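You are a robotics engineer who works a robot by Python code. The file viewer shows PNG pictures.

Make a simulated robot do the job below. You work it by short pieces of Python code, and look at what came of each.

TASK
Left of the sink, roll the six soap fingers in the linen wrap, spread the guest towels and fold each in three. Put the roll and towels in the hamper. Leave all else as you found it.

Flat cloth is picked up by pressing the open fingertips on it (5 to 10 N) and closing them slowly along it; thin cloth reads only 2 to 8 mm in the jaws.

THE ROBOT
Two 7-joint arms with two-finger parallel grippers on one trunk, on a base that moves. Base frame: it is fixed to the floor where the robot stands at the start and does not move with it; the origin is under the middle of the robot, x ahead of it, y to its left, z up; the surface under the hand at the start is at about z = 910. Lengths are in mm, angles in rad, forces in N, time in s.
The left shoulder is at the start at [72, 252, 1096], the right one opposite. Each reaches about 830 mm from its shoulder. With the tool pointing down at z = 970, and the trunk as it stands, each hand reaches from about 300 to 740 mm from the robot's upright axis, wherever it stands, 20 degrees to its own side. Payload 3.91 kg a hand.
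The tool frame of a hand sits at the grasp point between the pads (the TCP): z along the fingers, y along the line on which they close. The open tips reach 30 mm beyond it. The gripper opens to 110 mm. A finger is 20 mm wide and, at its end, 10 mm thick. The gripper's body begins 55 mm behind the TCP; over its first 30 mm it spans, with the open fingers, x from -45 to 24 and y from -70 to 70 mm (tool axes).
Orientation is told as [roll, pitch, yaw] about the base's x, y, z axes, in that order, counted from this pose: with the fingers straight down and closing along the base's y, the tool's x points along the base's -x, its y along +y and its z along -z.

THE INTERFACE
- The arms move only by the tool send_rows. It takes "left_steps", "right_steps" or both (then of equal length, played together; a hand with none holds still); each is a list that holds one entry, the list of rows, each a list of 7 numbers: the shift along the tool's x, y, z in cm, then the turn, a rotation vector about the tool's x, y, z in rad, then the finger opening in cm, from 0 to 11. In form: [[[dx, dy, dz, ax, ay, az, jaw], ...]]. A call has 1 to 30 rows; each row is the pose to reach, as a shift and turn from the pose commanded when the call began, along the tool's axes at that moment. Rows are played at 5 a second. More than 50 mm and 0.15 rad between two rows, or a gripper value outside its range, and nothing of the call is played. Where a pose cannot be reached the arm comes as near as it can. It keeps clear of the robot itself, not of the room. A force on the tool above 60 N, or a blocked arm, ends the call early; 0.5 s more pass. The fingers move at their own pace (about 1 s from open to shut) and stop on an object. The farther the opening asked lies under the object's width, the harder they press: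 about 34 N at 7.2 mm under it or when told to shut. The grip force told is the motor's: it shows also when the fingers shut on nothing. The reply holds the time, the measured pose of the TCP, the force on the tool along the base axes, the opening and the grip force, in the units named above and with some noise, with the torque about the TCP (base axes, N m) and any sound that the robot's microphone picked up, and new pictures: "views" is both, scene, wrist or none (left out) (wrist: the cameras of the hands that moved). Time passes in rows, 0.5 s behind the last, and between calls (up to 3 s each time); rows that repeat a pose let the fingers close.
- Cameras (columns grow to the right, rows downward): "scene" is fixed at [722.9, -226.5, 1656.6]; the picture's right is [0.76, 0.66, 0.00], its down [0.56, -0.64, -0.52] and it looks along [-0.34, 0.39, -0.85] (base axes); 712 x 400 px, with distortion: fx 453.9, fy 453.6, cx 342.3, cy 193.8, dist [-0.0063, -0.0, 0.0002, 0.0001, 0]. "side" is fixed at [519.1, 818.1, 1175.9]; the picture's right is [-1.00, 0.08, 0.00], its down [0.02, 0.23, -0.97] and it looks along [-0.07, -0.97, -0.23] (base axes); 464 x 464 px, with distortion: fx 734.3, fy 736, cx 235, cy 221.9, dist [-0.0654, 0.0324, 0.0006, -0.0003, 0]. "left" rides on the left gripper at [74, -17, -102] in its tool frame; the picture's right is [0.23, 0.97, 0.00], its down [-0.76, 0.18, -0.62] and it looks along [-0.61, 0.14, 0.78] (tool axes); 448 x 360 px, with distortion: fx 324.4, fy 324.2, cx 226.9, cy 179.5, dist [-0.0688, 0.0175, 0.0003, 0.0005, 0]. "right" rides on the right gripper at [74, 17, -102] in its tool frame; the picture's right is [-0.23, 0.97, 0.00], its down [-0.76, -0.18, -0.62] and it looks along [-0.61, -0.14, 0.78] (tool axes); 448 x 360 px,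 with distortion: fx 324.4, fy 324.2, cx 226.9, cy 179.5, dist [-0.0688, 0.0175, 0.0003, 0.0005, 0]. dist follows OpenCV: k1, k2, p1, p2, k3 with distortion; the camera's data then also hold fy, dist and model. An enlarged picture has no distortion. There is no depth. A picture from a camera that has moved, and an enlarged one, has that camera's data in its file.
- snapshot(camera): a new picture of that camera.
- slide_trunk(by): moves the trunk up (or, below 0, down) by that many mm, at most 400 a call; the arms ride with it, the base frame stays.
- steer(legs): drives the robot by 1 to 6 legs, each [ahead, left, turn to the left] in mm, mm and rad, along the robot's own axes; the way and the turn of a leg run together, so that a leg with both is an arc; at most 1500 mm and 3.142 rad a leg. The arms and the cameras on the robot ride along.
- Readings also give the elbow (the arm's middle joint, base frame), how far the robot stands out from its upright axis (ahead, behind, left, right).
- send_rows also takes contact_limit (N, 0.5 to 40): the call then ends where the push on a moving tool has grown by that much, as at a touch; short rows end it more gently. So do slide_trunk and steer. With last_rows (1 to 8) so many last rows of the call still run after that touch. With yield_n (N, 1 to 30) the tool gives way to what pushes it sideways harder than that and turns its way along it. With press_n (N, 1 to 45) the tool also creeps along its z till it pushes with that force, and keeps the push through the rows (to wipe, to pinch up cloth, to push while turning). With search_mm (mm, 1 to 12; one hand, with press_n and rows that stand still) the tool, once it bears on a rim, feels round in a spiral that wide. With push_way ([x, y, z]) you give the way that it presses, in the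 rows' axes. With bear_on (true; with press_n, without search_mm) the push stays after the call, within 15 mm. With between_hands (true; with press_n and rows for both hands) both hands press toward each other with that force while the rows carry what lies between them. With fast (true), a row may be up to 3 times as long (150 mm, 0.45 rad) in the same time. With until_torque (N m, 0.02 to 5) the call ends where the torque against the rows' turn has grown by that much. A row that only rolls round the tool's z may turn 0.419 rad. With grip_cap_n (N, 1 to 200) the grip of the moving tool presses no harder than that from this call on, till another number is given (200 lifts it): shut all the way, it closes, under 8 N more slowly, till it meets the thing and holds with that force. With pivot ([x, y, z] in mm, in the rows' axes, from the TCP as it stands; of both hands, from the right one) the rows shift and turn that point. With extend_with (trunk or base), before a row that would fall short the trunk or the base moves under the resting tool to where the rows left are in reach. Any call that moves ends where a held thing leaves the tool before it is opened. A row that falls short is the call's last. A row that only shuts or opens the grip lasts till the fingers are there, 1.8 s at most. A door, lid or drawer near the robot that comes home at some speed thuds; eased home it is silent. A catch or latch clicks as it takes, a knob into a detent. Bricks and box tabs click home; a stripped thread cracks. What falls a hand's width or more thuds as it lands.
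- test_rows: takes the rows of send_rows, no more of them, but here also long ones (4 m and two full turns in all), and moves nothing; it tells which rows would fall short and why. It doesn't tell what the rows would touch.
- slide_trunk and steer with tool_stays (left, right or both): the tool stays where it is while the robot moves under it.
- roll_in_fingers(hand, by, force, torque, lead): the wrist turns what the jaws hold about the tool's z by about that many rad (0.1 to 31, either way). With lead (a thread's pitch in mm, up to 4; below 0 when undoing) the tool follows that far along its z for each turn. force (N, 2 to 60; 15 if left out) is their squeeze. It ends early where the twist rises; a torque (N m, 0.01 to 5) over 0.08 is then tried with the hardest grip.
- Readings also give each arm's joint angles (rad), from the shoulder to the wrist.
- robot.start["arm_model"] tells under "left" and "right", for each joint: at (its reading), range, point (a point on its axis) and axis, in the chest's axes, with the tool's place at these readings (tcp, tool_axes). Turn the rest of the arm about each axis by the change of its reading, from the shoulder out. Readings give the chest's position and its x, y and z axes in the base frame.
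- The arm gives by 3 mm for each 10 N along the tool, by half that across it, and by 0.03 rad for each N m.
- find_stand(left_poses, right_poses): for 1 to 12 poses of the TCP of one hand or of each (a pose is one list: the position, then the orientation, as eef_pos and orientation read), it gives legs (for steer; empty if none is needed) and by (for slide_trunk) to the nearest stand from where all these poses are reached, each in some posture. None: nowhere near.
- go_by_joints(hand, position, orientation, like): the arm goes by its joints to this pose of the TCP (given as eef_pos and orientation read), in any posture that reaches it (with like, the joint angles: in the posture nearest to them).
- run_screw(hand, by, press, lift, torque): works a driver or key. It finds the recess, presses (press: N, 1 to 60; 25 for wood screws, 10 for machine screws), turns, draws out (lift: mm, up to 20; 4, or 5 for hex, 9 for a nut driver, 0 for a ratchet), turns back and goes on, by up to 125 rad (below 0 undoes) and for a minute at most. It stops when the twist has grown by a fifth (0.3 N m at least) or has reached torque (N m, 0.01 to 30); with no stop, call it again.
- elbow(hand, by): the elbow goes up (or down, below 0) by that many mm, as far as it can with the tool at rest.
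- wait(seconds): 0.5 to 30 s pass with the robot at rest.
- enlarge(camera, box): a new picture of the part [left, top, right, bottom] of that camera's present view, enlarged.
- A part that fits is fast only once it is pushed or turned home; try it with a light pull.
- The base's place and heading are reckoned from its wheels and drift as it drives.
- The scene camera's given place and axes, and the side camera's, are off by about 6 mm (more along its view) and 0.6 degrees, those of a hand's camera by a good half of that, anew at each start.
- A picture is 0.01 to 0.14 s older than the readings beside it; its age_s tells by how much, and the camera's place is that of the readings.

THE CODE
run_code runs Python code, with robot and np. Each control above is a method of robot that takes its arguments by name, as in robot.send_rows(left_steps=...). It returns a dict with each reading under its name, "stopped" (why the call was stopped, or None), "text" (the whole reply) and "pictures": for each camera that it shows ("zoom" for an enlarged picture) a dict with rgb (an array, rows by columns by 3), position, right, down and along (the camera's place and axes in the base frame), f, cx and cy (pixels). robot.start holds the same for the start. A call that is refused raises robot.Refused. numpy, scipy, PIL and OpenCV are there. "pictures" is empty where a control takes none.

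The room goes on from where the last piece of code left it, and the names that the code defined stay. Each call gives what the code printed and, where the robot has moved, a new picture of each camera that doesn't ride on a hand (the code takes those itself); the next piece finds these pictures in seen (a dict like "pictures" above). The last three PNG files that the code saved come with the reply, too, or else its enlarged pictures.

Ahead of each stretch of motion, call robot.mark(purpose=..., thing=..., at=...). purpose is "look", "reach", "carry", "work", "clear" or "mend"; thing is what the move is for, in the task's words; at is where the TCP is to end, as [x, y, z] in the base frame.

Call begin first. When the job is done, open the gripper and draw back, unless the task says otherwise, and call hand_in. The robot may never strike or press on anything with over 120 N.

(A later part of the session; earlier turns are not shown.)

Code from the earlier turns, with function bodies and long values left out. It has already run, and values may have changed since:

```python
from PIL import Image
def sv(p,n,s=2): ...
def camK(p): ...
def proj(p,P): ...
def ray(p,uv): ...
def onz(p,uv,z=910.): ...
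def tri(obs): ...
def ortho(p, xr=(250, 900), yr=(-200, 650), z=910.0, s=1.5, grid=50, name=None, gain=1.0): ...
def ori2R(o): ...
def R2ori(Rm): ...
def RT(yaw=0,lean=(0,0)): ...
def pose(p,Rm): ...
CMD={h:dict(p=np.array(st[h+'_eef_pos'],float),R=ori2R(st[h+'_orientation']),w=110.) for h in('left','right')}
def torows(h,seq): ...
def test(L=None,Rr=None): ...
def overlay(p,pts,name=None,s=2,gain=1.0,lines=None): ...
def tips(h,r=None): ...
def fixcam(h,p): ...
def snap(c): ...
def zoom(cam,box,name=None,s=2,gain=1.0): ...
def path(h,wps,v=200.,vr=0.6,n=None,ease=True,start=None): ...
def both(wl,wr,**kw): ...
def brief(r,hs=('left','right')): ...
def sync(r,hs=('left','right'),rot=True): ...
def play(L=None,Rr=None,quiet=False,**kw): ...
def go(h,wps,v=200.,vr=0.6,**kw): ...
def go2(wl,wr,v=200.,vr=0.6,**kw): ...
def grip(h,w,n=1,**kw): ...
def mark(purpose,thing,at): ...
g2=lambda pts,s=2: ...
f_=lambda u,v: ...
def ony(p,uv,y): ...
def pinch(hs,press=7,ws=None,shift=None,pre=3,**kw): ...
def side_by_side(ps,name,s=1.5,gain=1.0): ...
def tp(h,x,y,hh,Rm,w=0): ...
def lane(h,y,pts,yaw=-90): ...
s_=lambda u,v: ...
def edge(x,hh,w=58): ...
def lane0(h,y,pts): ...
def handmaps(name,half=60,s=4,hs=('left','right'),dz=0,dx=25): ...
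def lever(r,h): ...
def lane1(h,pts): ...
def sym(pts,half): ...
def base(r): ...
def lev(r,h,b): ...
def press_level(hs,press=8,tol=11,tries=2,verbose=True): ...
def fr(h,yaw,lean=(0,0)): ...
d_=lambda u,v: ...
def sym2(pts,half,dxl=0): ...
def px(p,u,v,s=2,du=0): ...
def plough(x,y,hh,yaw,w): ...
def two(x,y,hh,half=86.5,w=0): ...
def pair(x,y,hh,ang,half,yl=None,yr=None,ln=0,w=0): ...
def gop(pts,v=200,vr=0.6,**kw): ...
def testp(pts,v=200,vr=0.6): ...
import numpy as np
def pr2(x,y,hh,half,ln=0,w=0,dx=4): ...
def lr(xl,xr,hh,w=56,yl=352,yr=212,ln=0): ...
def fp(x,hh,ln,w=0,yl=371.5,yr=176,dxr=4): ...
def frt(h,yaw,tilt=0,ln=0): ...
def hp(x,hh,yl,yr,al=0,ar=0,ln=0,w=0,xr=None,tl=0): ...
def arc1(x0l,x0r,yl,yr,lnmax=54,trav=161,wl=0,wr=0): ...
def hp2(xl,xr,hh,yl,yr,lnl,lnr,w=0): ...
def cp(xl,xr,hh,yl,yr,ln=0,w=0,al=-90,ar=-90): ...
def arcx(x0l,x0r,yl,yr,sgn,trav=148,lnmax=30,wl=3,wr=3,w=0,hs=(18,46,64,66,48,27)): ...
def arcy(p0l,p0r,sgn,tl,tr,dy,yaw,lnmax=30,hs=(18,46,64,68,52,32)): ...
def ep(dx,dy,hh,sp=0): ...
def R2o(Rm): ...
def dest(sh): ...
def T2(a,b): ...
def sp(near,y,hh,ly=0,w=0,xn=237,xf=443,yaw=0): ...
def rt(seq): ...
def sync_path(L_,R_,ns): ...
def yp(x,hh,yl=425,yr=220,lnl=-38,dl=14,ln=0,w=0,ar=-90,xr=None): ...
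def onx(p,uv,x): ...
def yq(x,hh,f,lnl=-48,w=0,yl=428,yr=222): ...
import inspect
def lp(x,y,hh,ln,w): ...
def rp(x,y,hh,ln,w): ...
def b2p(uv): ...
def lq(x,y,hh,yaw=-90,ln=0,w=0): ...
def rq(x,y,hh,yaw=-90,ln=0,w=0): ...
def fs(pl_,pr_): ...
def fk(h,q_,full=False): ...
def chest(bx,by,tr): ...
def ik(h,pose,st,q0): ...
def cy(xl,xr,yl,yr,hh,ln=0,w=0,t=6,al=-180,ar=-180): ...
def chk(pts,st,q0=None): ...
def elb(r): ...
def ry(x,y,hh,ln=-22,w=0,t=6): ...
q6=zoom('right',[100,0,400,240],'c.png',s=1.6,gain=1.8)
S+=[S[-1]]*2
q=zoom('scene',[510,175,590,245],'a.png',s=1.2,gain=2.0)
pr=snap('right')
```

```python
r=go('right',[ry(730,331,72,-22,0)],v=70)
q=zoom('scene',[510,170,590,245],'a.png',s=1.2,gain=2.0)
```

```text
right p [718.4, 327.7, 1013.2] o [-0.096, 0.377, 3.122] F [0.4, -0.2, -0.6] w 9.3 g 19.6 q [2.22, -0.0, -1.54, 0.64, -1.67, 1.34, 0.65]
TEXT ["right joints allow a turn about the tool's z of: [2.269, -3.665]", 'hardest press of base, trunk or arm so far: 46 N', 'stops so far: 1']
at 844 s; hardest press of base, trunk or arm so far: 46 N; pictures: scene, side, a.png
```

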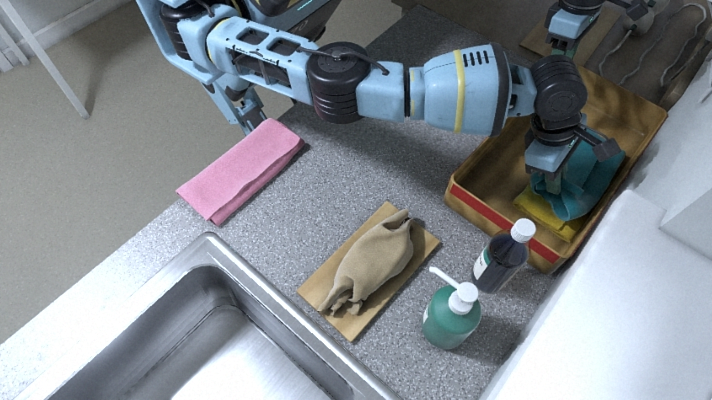

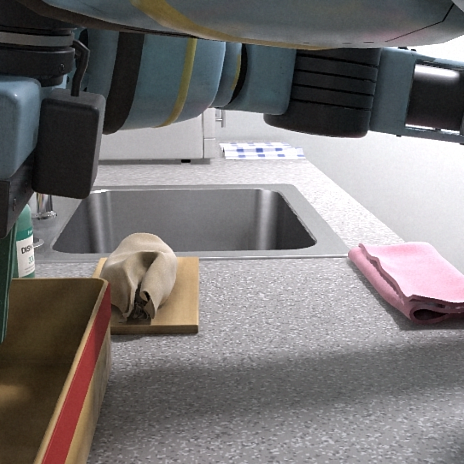

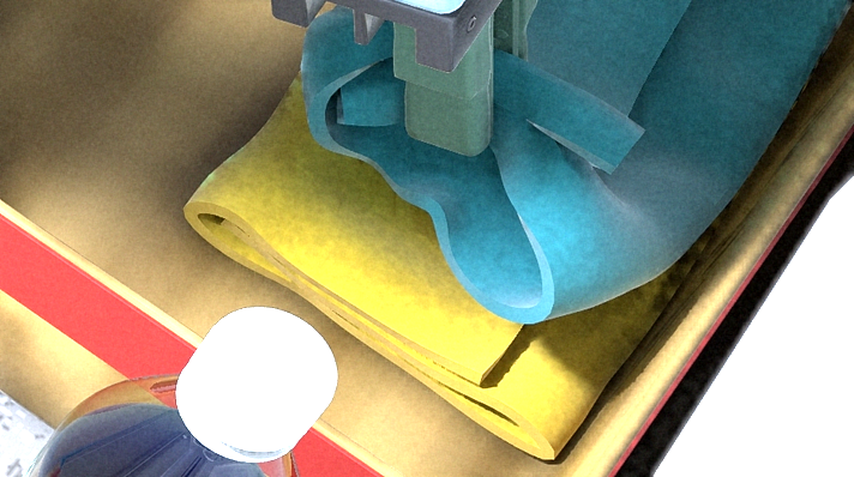

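```python
mark('clear','teal guest towel',(616,316,1072))
r=go('right',[ry(730,329,58,-22,0),ry(730,310,57,-22,52),ry(724,308,92,-22,56),ry(695,311,118,-18,56),ry(616,316,128,-9,56)],v=120)
q=zoom('scene',[480,80,680,260],'a.png',s=1.5,gain=1.7)
q=zoom('scene',[430,40,690,290],None)
ortho(q,xr=(560,850),yr=(220,660),z=945,s=2.4,grid=20,gain=1.4,name='b.png')
```

```text
right p [610.6, 312.6, 1072.2] o [-0.089, 0.155, 3.13] F [0.1, -0.1, -0.3] w 56.3 g 0.1 q [2.32, 0.22, -1.46, 1.12, -1.5, 1.65, 0.92]
TEXT ["right joints allow a turn about the tool's z of: [2.094, -3.84]", 'hardest press of base, trunk or arm so far: 46 N', 'stops so far: 1']
at 847 s; hardest press of base, trunk or arm so far: 46 N; pictures: scene, side, a.png, b.png
```

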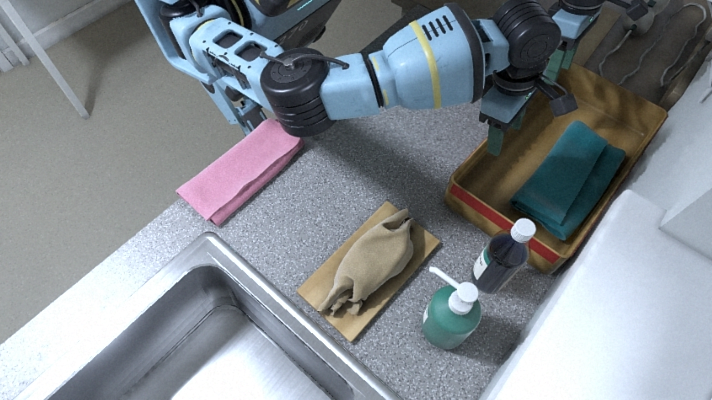

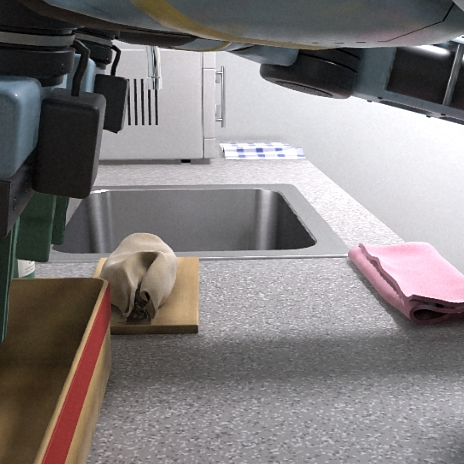

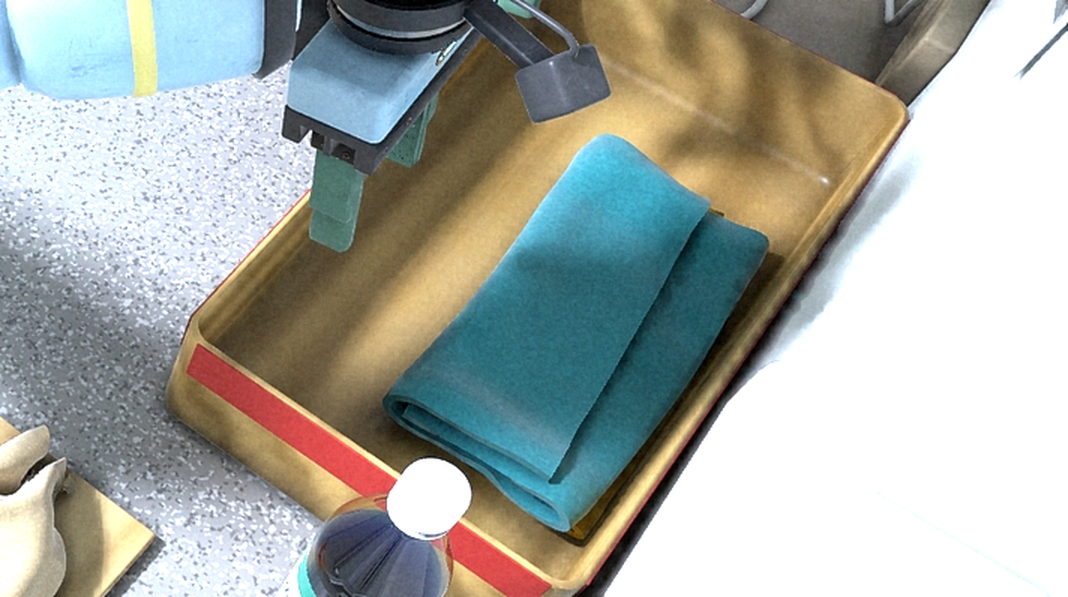

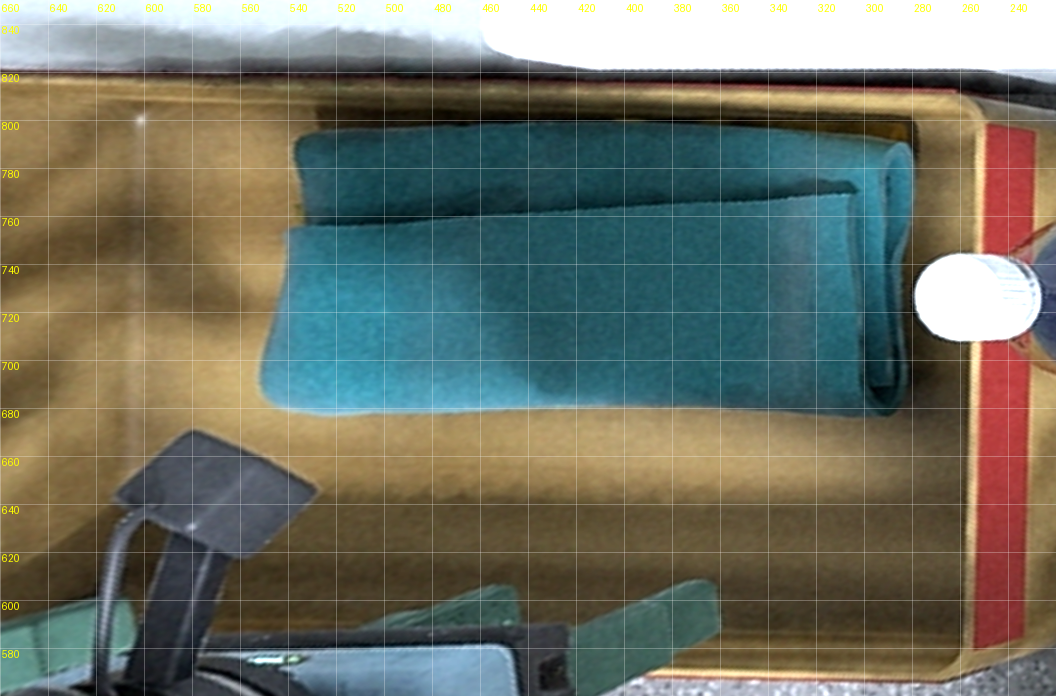

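```python
for bx,by in [(-80,45),(-80,80),(-70,45)]:
    dx,dy=-15-bx,374-by
    pts=[cy(500,508,470,275,128,-3,56),cy(240+dx,247+dx,128+dy,-68+dy,120,0,56),cy(240+dx,247+dx,128+dy,-68+dy,8,0,56),cy(240+dx,247+dx,107+dy,-47+dy,6,0,0)]
    print(bx,by,testp(pts,v=220))
```

```text
-80 45 (17, 'every row is in reach')
-80 80 (17, 'every row is in reach')
-70 45 (18, 'every row is in reach')
at 847 s; hardest press of base, trunk or arm so far: 46 N; pictures: scene, side
```

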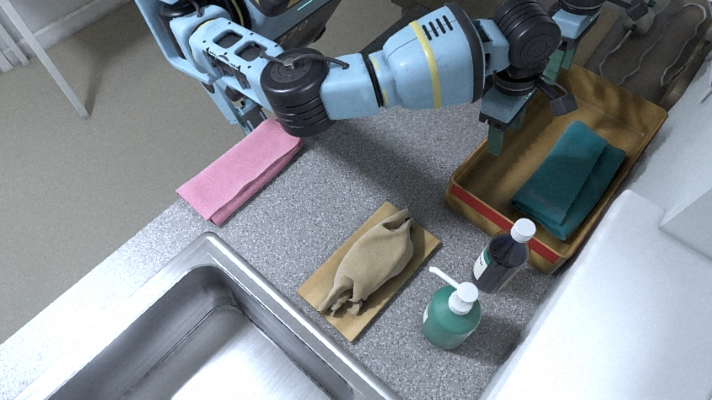

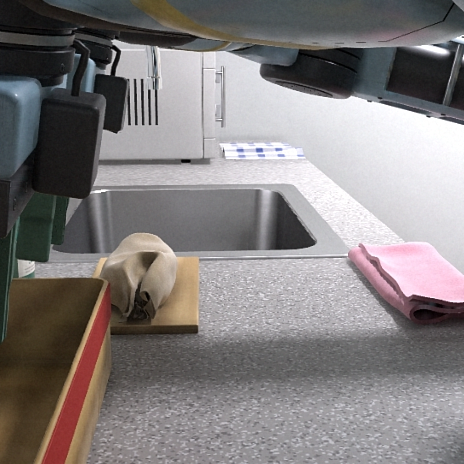

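```python
mark('reach','pink guest towel',(247,-70,990))
r=gop([cy(490,498,478,280,128,-3,56),cy(307,314,422,226,122,0,56)],v=230); elb(r)
r=robot.steer(legs=[[-65,-294,0]]); sync(r,rot=False); brief(r); elb(r); print([l for l in r['text'].split('\n') if l.startswith('robot x')])
assert not r['stopped']
r=gop([cy(240,247,128,-68,48,0,56)],v=170); elb(r)
handmaps('a.png',half=70,s=4.5,dz=12,dx=0)
```

```text
left p [306.6, 426.4, 1061.0] o [0.089, 0.007, -3.142] F [0.3, -0.2, -0.4] w 54.1 g 0.2 q [2.44, 0.46, -1.39, 2.22, 2.0, -1.56, -1.34]
right p [312.9, 224.5, 1067.3] o [-0.087, 0.0, 3.136] F [0.3, -0.3, 0.0] w 56.3 g 0.0 q [2.38, 0.78, -1.3, 2.32, -1.09, 1.67, 1.63]
TEXT ["left joints allow a turn about the tool's z of: [1.745, -4.538]", "right joints allow a turn about the tool's z of: [1.571, -4.712]", 'hardest press of base, trunk or arm so far: 46 N', 'stops so far: 1']
['left_elbow: [349.0, 746.8, 1215.0]', 'right_elbow: [302.1, -92.1, 1185.1]', 'chest position: [40.8, 372.6, 1113.0]']
left p [239.8, 135.6, 1061.0] o [0.089, 0.007, -3.138] F [0.3, -0.2, -0.7] w 54.1 g 0.2 q [2.44, 0.47, -1.39, 2.22, 2.0, -1.56, -1.34]
right p [246.2, -66.5, 1067.4] o [-0.087, -0.002, 3.14] F [0.2, -0.4, -0.3] w 56.3 g 0.2 q [2.38, 0.78, -1.3, 2.32, -1.09, 1.67, 1.62]
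TEXT ['hardest press of base, trunk or arm so far: 46 N', 'stops so far: 1']
['left_elbow: [280.9, 456.1, 1215.0]', 'right_elbow: [234.9, -383.0, 1185.0]', 'chest position: [-27.1, 81.3, 1113.1]']
['robot x, y, heading: [-80.7, 79.1, -0.001]']
left p [240.2, 130.1, 987.2] o [0.089, 0.007, -3.138] F [0.4, 0.3, -0.6] w 54.1 g 0.0 q [2.32, 0.45, -1.52, 2.3, 1.8, -1.46, -1.29]
right p [247.0, -71.6, 992.4] o [-0.085, -0.002, 3.138] F [0.1, -0.5, 0.1] w 56.3 g 0.0 q [2.22, 0.82, -1.4, 2.43, -1.31, 1.59, 1.63]
TEXT ["left joints allow a turn about the tool's z of: [1.745, -4.538]", "right joints allow a turn about the tool's z of: [1.396, -4.712]", 'hardest press of base, trunk or arm so far: 46 N', 'stops so far: 1']
['left_elbow: [295.1, 451.1, 1176.1]', 'right_elbow: [236.0, -394.0, 1141.9]', 'chest position: [-26.9, 81.4, 1112.8]']
at 854 s; hardest press of base, trunk or arm so far: 46 N; pictures: scene, side, a.png
```

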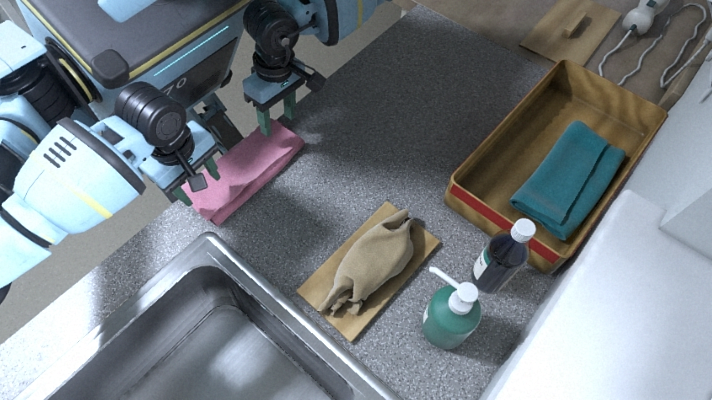

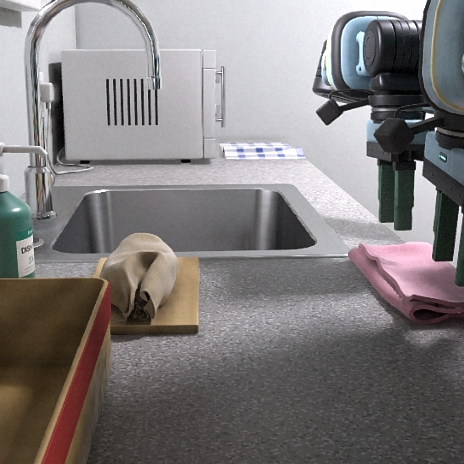

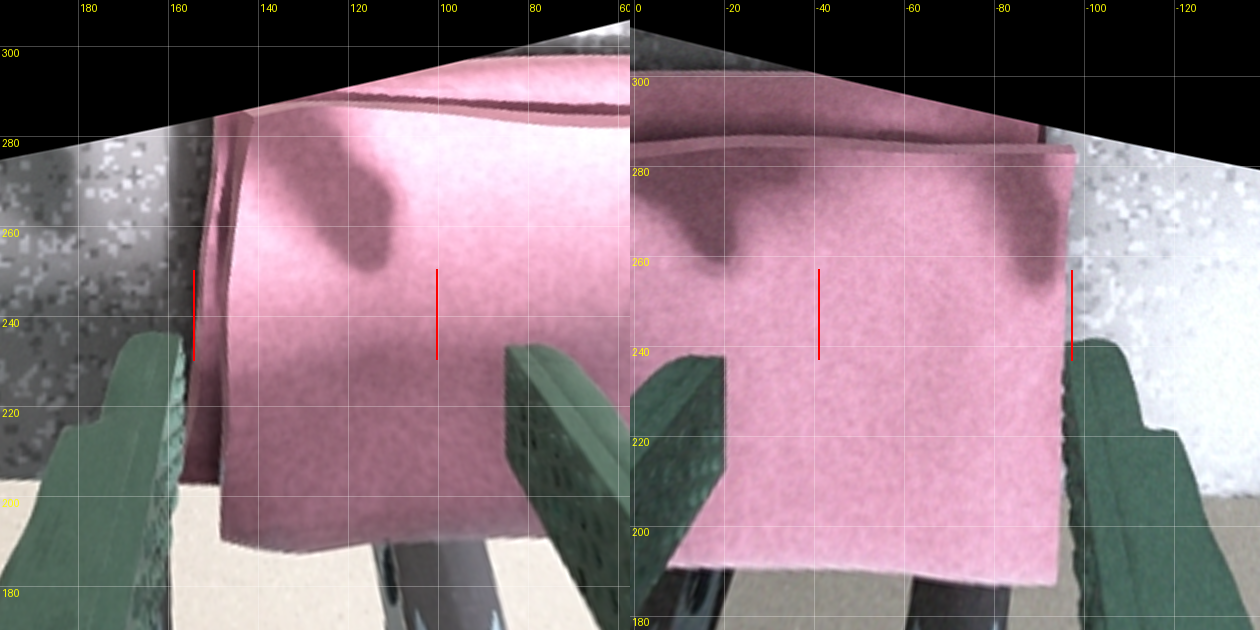

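```python
r=gop([cy(239,244,131.5,-69.5,13,0,56)],v=90)
r=pinch(['left','right'],press=6,cap=20,shift={'left':(0,-20,0),'right':(0,20,0)})
sync(r,rot=False)
tl_=tips('left').mean(0); tr_=tips('right').mean(0); print(tl_,tr_)
pr=snap('right'); pl=snap('left')
W=Image.new('RGB',(896*2,720))
W.paste(Image.fromarray(pl['rgb']).resize((896,720),Image.LANCZOS),(0,0)); W.paste(Image.fromarray(pr['rgb']).resize((896,720),Image.LANCZOS),(896,0)); W.save('b.png')
```

```text
left p [239.9, 133.4, 952.4] o [0.091, 0.007, -3.14] F [0.1, 0.0, -0.8] w 54.1 g 0.1 q [2.25, 0.46, -1.58, 2.33, 1.69, -1.43, -1.27]
right p [243.4, -73.6, 956.7] o [-0.084, 0.0, 3.138] F [0.2, -0.3, 0.0] w 56.3 g 0.0 q [2.15, 0.83, -1.45, 2.47, -1.43, 1.56, 1.65]
TEXT ["left joints allow a turn about the tool's z of: [1.745, -4.538]", "right joints allow a turn about the tool's z of: [1.396, -4.538]", 'hardest press of base, trunk or arm so far: 46 N', 'stops so far: 1']
left p [238.9, 112.8, 947.4] o [0.096, 0.009, -3.138] F [0.0, 2.0, 7.2] w 7.9 g 22.2 q [2.24, 0.39, -1.58, 2.28, 1.66, -1.42, -1.24]
right p [243.4, -52.9, 950.8] o [-0.091, -0.002, 3.139] F [-0.5, -2.0, 5.9] w 12.0 g 18.9 q [2.13, 0.76, -1.46, 2.44, -1.46, 1.54, 1.7]
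TEXT ["left joints allow a turn about the tool's z of: [1.745, -4.189]", "right joints allow a turn about the tool's z of: [1.222, -4.712]", 'hardest press of base, trunk or arm so far: 46 N', 'stops so far: 1']
[239.18 109.93 917.54] [243.35 -50.17 920.92]
at 858 s; hardest press of base, trunk or arm so far: 46 N; pictures: scene, side, b.png
```

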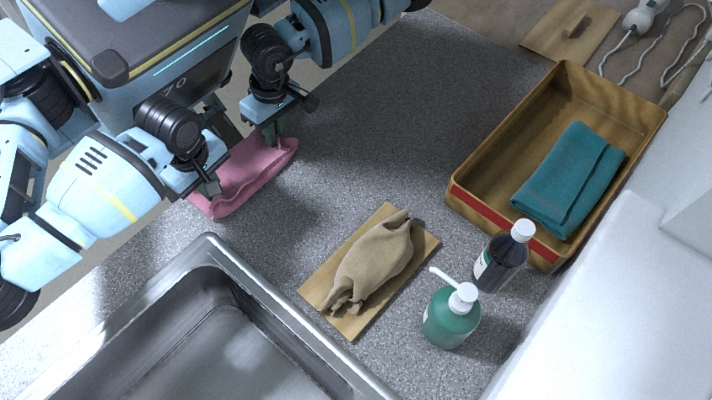

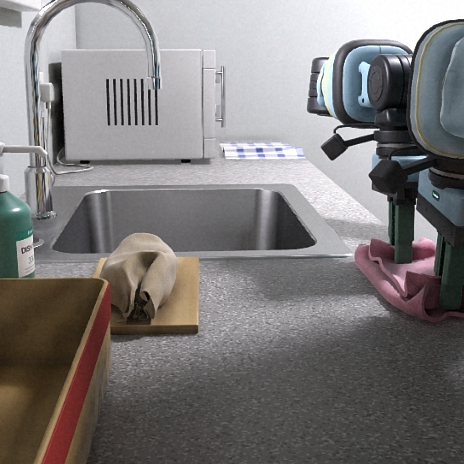

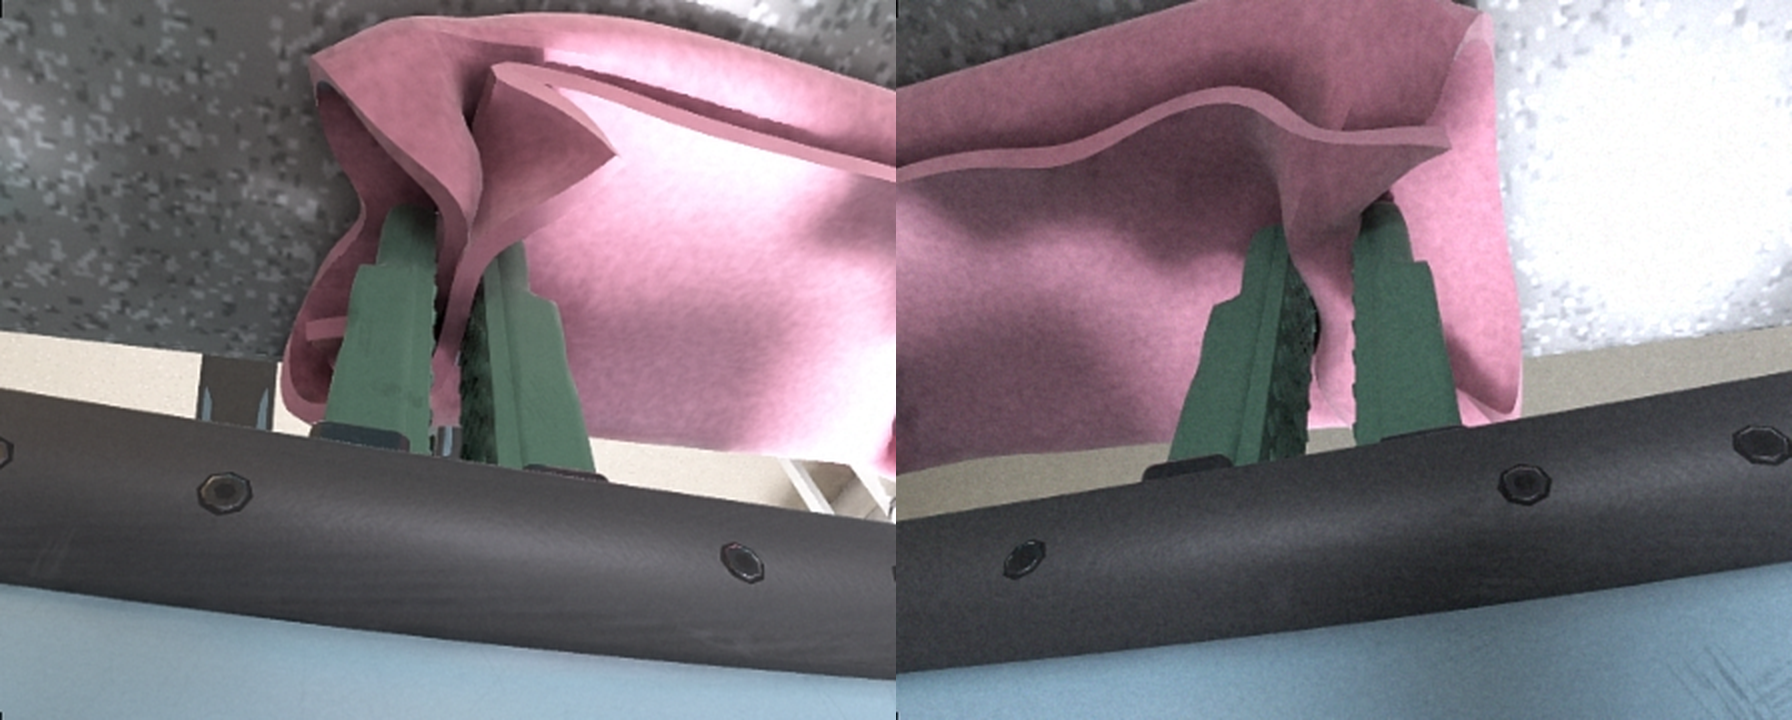

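```python
mark('carry','pink guest towel',(739,335,1000))
r=gop([cy(242,246,111,-50,48),cy(275,280,135,-26,126),cy(370,376,189,28,158,-4)],v=150); elb(r)
z=zoom('side',[200,110,464,374],'c.png',s=1.4)
q=zoom('scene',[200,60,420,250],'a.png',s=1.4,gain=1.2)
```

```text
left p [367.6, 193.2, 1095.8] o [0.091, 0.072, -3.133] F [0.5, -0.3, -0.6] w 6.7 g 18.1 q [2.4, 0.59, -1.39, 1.89, 1.89, -1.71, -1.78]
right p [374.1, 26.8, 1098.4] o [-0.089, 0.068, 3.138] F [0.0, -0.1, -0.4] w 10.8 g 18.0 q [2.37, 0.41, -1.35, 1.77, -1.3, 1.74, 1.42]
TEXT ["left joints allow a turn about the tool's z of: [1.222, -4.887]", "right joints allow a turn about the tool's z of: [1.745, -4.363]", 'hardest press of base, trunk or arm so far: 46 N', 'stops so far: 1']
['left_elbow: [266.9, 494.1, 1199.0]', 'right_elbow: [292.8, -277.0, 1198.0]', 'chest position: [-26.9, 81.4, 1112.9]']
at 861 s; hardest press of base, trunk or arm so far: 46 N; pictures: scene, side, c.png, a.png
```

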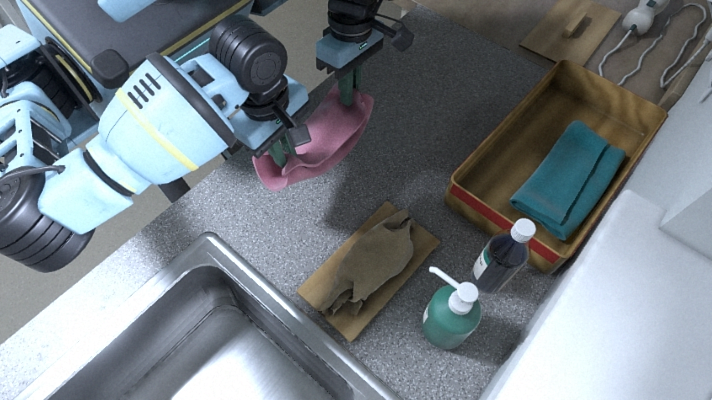

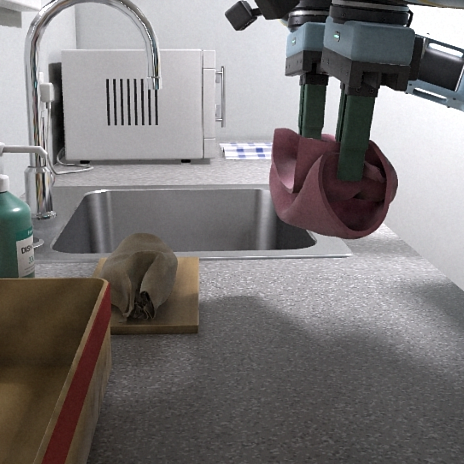

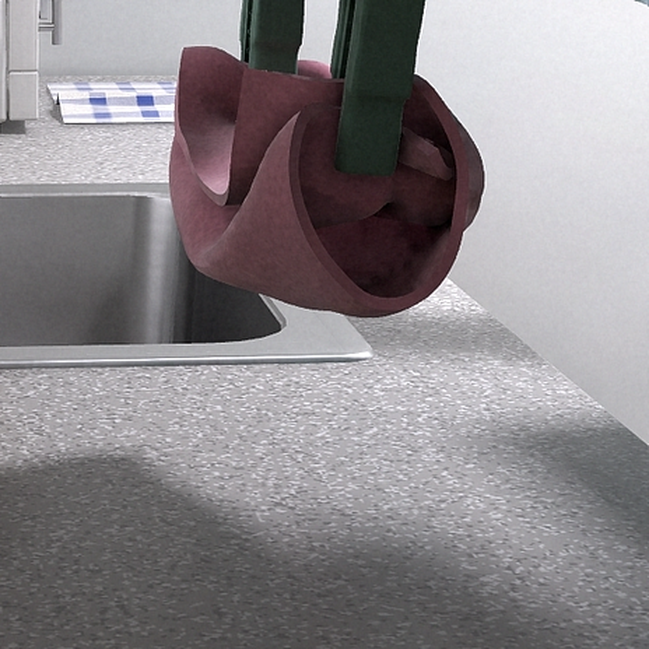

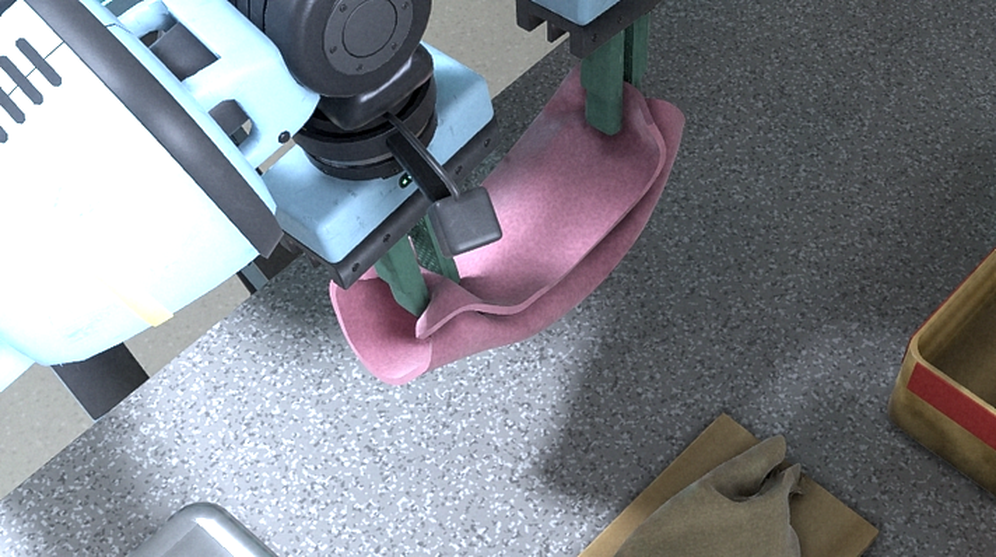

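```python
r=robot.steer(legs=[[66,292,0]]); sync(r,rot=False); brief(r); elb(r); print([l for l in r['text'].split('\n') if l.startswith('robot x')])
assert not r['stopped'] and r['left_width']>5 and r['right_width']>6
PL3=[cy(600,606,492,329,164,-13),cy(688,694,494,331,146,-21),cy(728,734,494,331,112,-22)]
print(testp(PL3+[cy(735,741,497,329,56,-22)],v=150))
r=gop(PL3,v=160); elb(r)
q=zoom('scene',[480,80,680,260],'a.png',s=1.5,gain=1.5)
q=zoom('scene',[430,40,690,290],None)
ortho(q,xr=(560,850),yr=(220,660),z=1000,s=2.4,grid=20,gain=1.4,name='b.png')
```

```text
left p [433.8, 487.4, 1095.8] o [0.087, 0.077, -3.133] F [0.6, -0.5, -0.7] w 6.7 g 18.2 q [2.4, 0.59, -1.39, 1.89, 1.88, -1.71, -1.78]
right p [441.3, 321.7, 1098.4] o [-0.089, 0.068, 3.14] F [0.0, 0.3, -0.4] w 10.7 g 17.9 q [2.37, 0.41, -1.35, 1.77, -1.3, 1.74, 1.42]
TEXT ['hardest press of base, trunk or arm so far: 46 N', 'stops so far: 1']
['left_elbow: [333.1, 788.0, 1200.0]', 'right_elbow: [360.1, 17.0, 1198.0]', 'chest position: [40.1, 375.5, 1112.8]']
['robot x, y, heading: [-15.4, 375.2, 0.002]']
(13, 'every row is in reach')
left p [716.6, 497.3, 1051.6] o [0.093, 0.387, -3.121] F [0.5, -0.9, -0.9] w 6.7 g 17.9 q [2.27, 0.2, -1.5, 0.82, 1.47, -1.4, -2.52]
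right p [722.1, 328.2, 1053.7] o [-0.091, 0.38, 3.129] F [-0.1, 0.3, -0.5] w 9.7 g 19.2 q [2.28, -0.07, -1.48, 0.47, -1.68, 1.4, 0.55]
TEXT ["left joints allow a turn about the tool's z of: [0.349, -5.585]", "right joints allow a turn about the tool's z of: [2.443, -3.491]", 'hardest press of base, trunk or arm so far: 46 N', 'stops so far: 1']
['left_elbow: [382.9, 665.2, 1164.0]', 'right_elbow: [381.0, 178.0, 1167.0]', 'chest position: [40.0, 375.0, 1112.3]']
at 867 s; hardest press of base, trunk or arm so far: 46 N; pictures: scene, side, a.png, b.png
```

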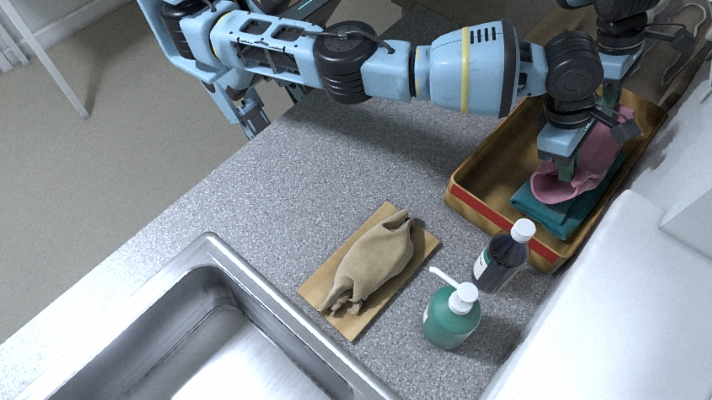

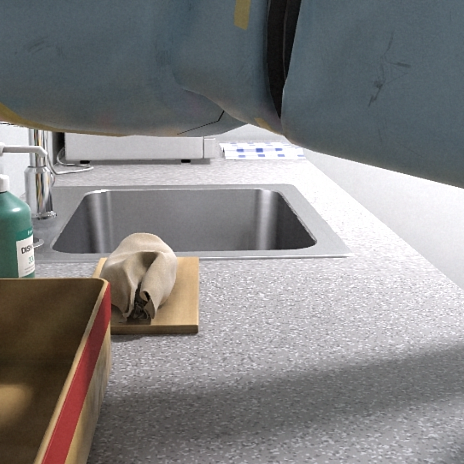

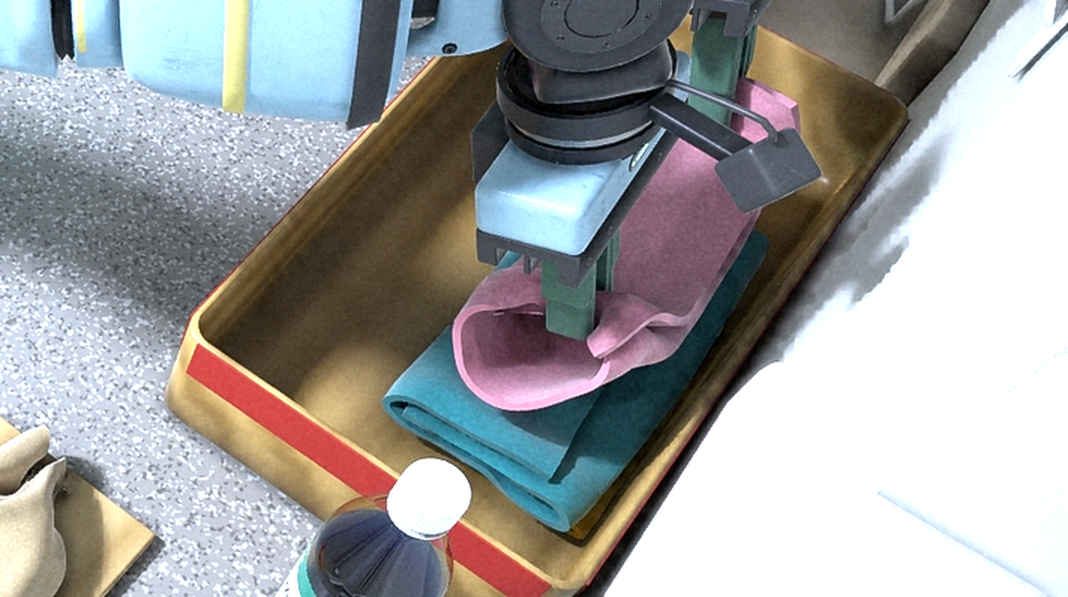

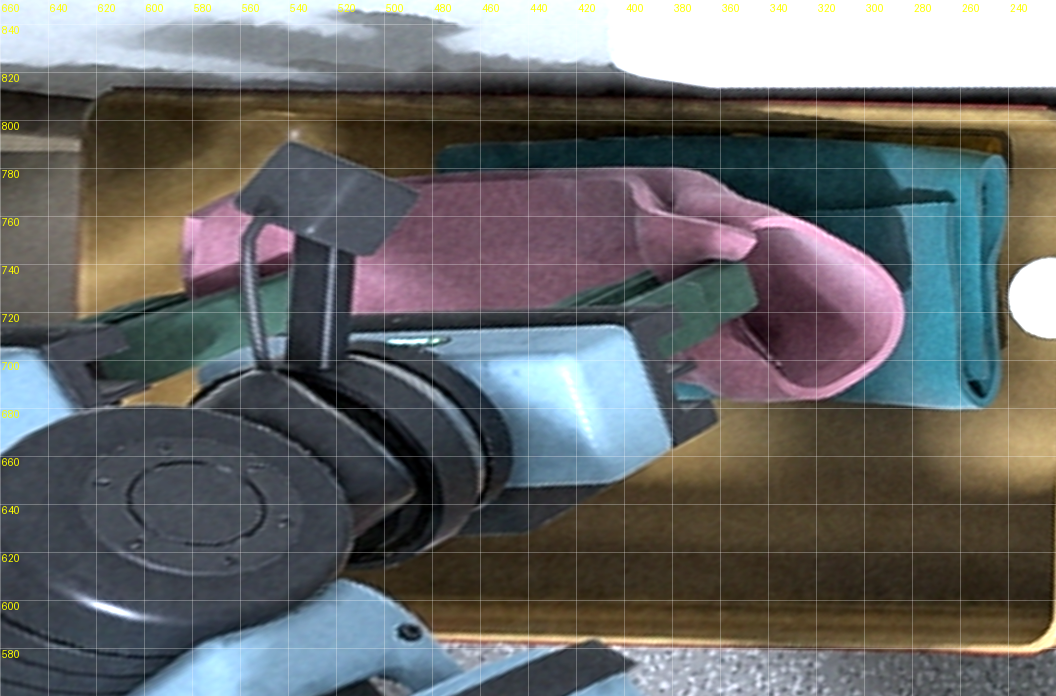

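```python
r=gop([cy(737,742,495,330,92,-22),cy(738,743,496,329,62,-22)],v=70); elb(r)
q=zoom('scene',[480,80,680,260],'a.png',s=1.5,gain=1.5)
```

```text
left p [727.5, 499.6, 1002.0] o [0.094, 0.388, -3.119] F [0.6, -2.0, -0.4] w 6.8 g 18.5 q [2.18, 0.2, -1.5, 0.8, 1.43, -1.33, -2.53]
right p [731.4, 325.8, 1003.7] o [-0.091, 0.38, 3.129] F [-0.1, 1.5, -0.4] w 9.9 g 19.3 q [2.2, -0.07, -1.5, 0.48, -1.7, 1.33, 0.55]
TEXT ["left joints allow a turn about the tool's z of: [0.349, -5.585]", "right joints allow a turn about the tool's z of: [2.443, -3.491]", 'hardest press of base, trunk or arm so far: 46 N', 'stops so far: 1']
['left_elbow: [387.1, 663.1, 1136.9]', 'right_elbow: [386.0, 174.8, 1141.1]', 'chest position: [40.1, 375.2, 1112.3]']
at 868 s; hardest press of base, trunk or arm so far: 46 N; pictures: scene, side, a.png
```

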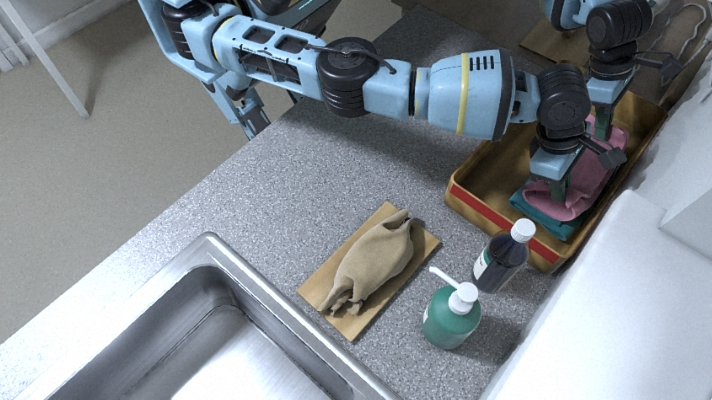

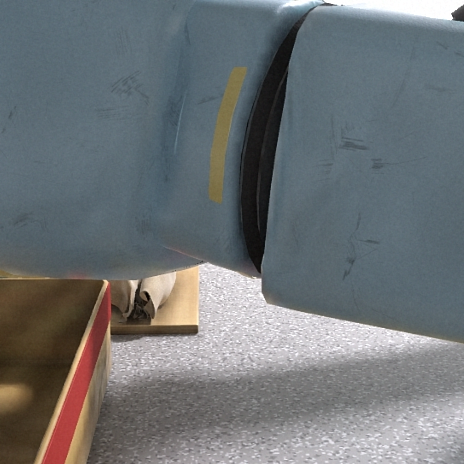

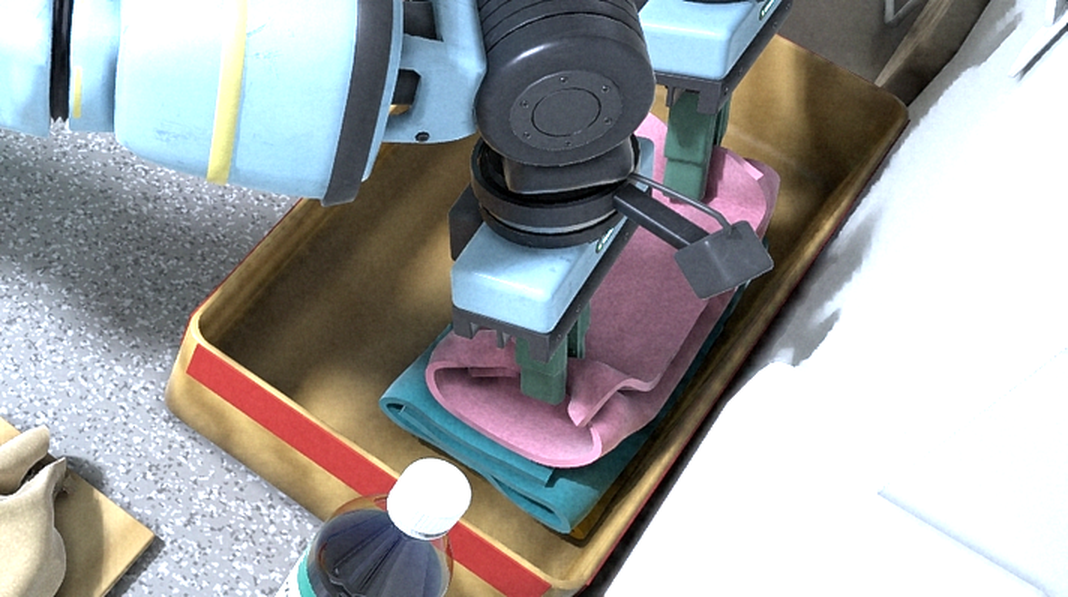

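```python
mark('clear','pink guest towel',(610,316,1072))
pts=[cy(738,743,496,329,59,-22,0),cy(738,743,515,310,60,-22,52),cy(730,736,520,306,102,-22,56),cy(698,704,519,309,126,-19,56),cy(610,616,515,316,132,-9,56)]
r=gop(pts,v=130); elb(r)
q=zoom('scene',[480,80,680,260],'a.png',s=1.5,gain=1.5)
q=zoom('scene',[430,40,690,290],None)
ortho(q,xr=(560,850),yr=(220,660),z=965,s=2.4,grid=20,gain=1.4,name='b.png')
```

```text
left p [605.0, 518.6, 1072.8] o [0.084, 0.169, -3.129] F [0.6, 0.4, -0.5] w 54.8 g 0.0 q [2.32, 0.44, -1.46, 1.29, 1.64, -1.65, -2.27]
right p [611.0, 312.6, 1075.4] o [-0.092, 0.159, 3.133] F [0.1, -0.5, -0.3] w 54.9 g 0.0 q [2.3, 0.23, -1.42, 1.13, -1.54, 1.67, 0.92]
TEXT ["left joints allow a turn about the tool's z of: [0.698, -5.236]", "right joints allow a turn about the tool's z of: [2.094, -3.84]", 'hardest press of base, trunk or arm so far: 46 N', 'stops so far: 1']
['left_elbow: [361.0, 743.0, 1178.0]', 'right_elbow: [380.1, 77.3, 1178.0]', 'chest position: [39.8, 374.8, 1113.0]']
at 871 s; hardest press of base, trunk or arm so far: 46 N; pictures: scene, side, a.png, b.png
```

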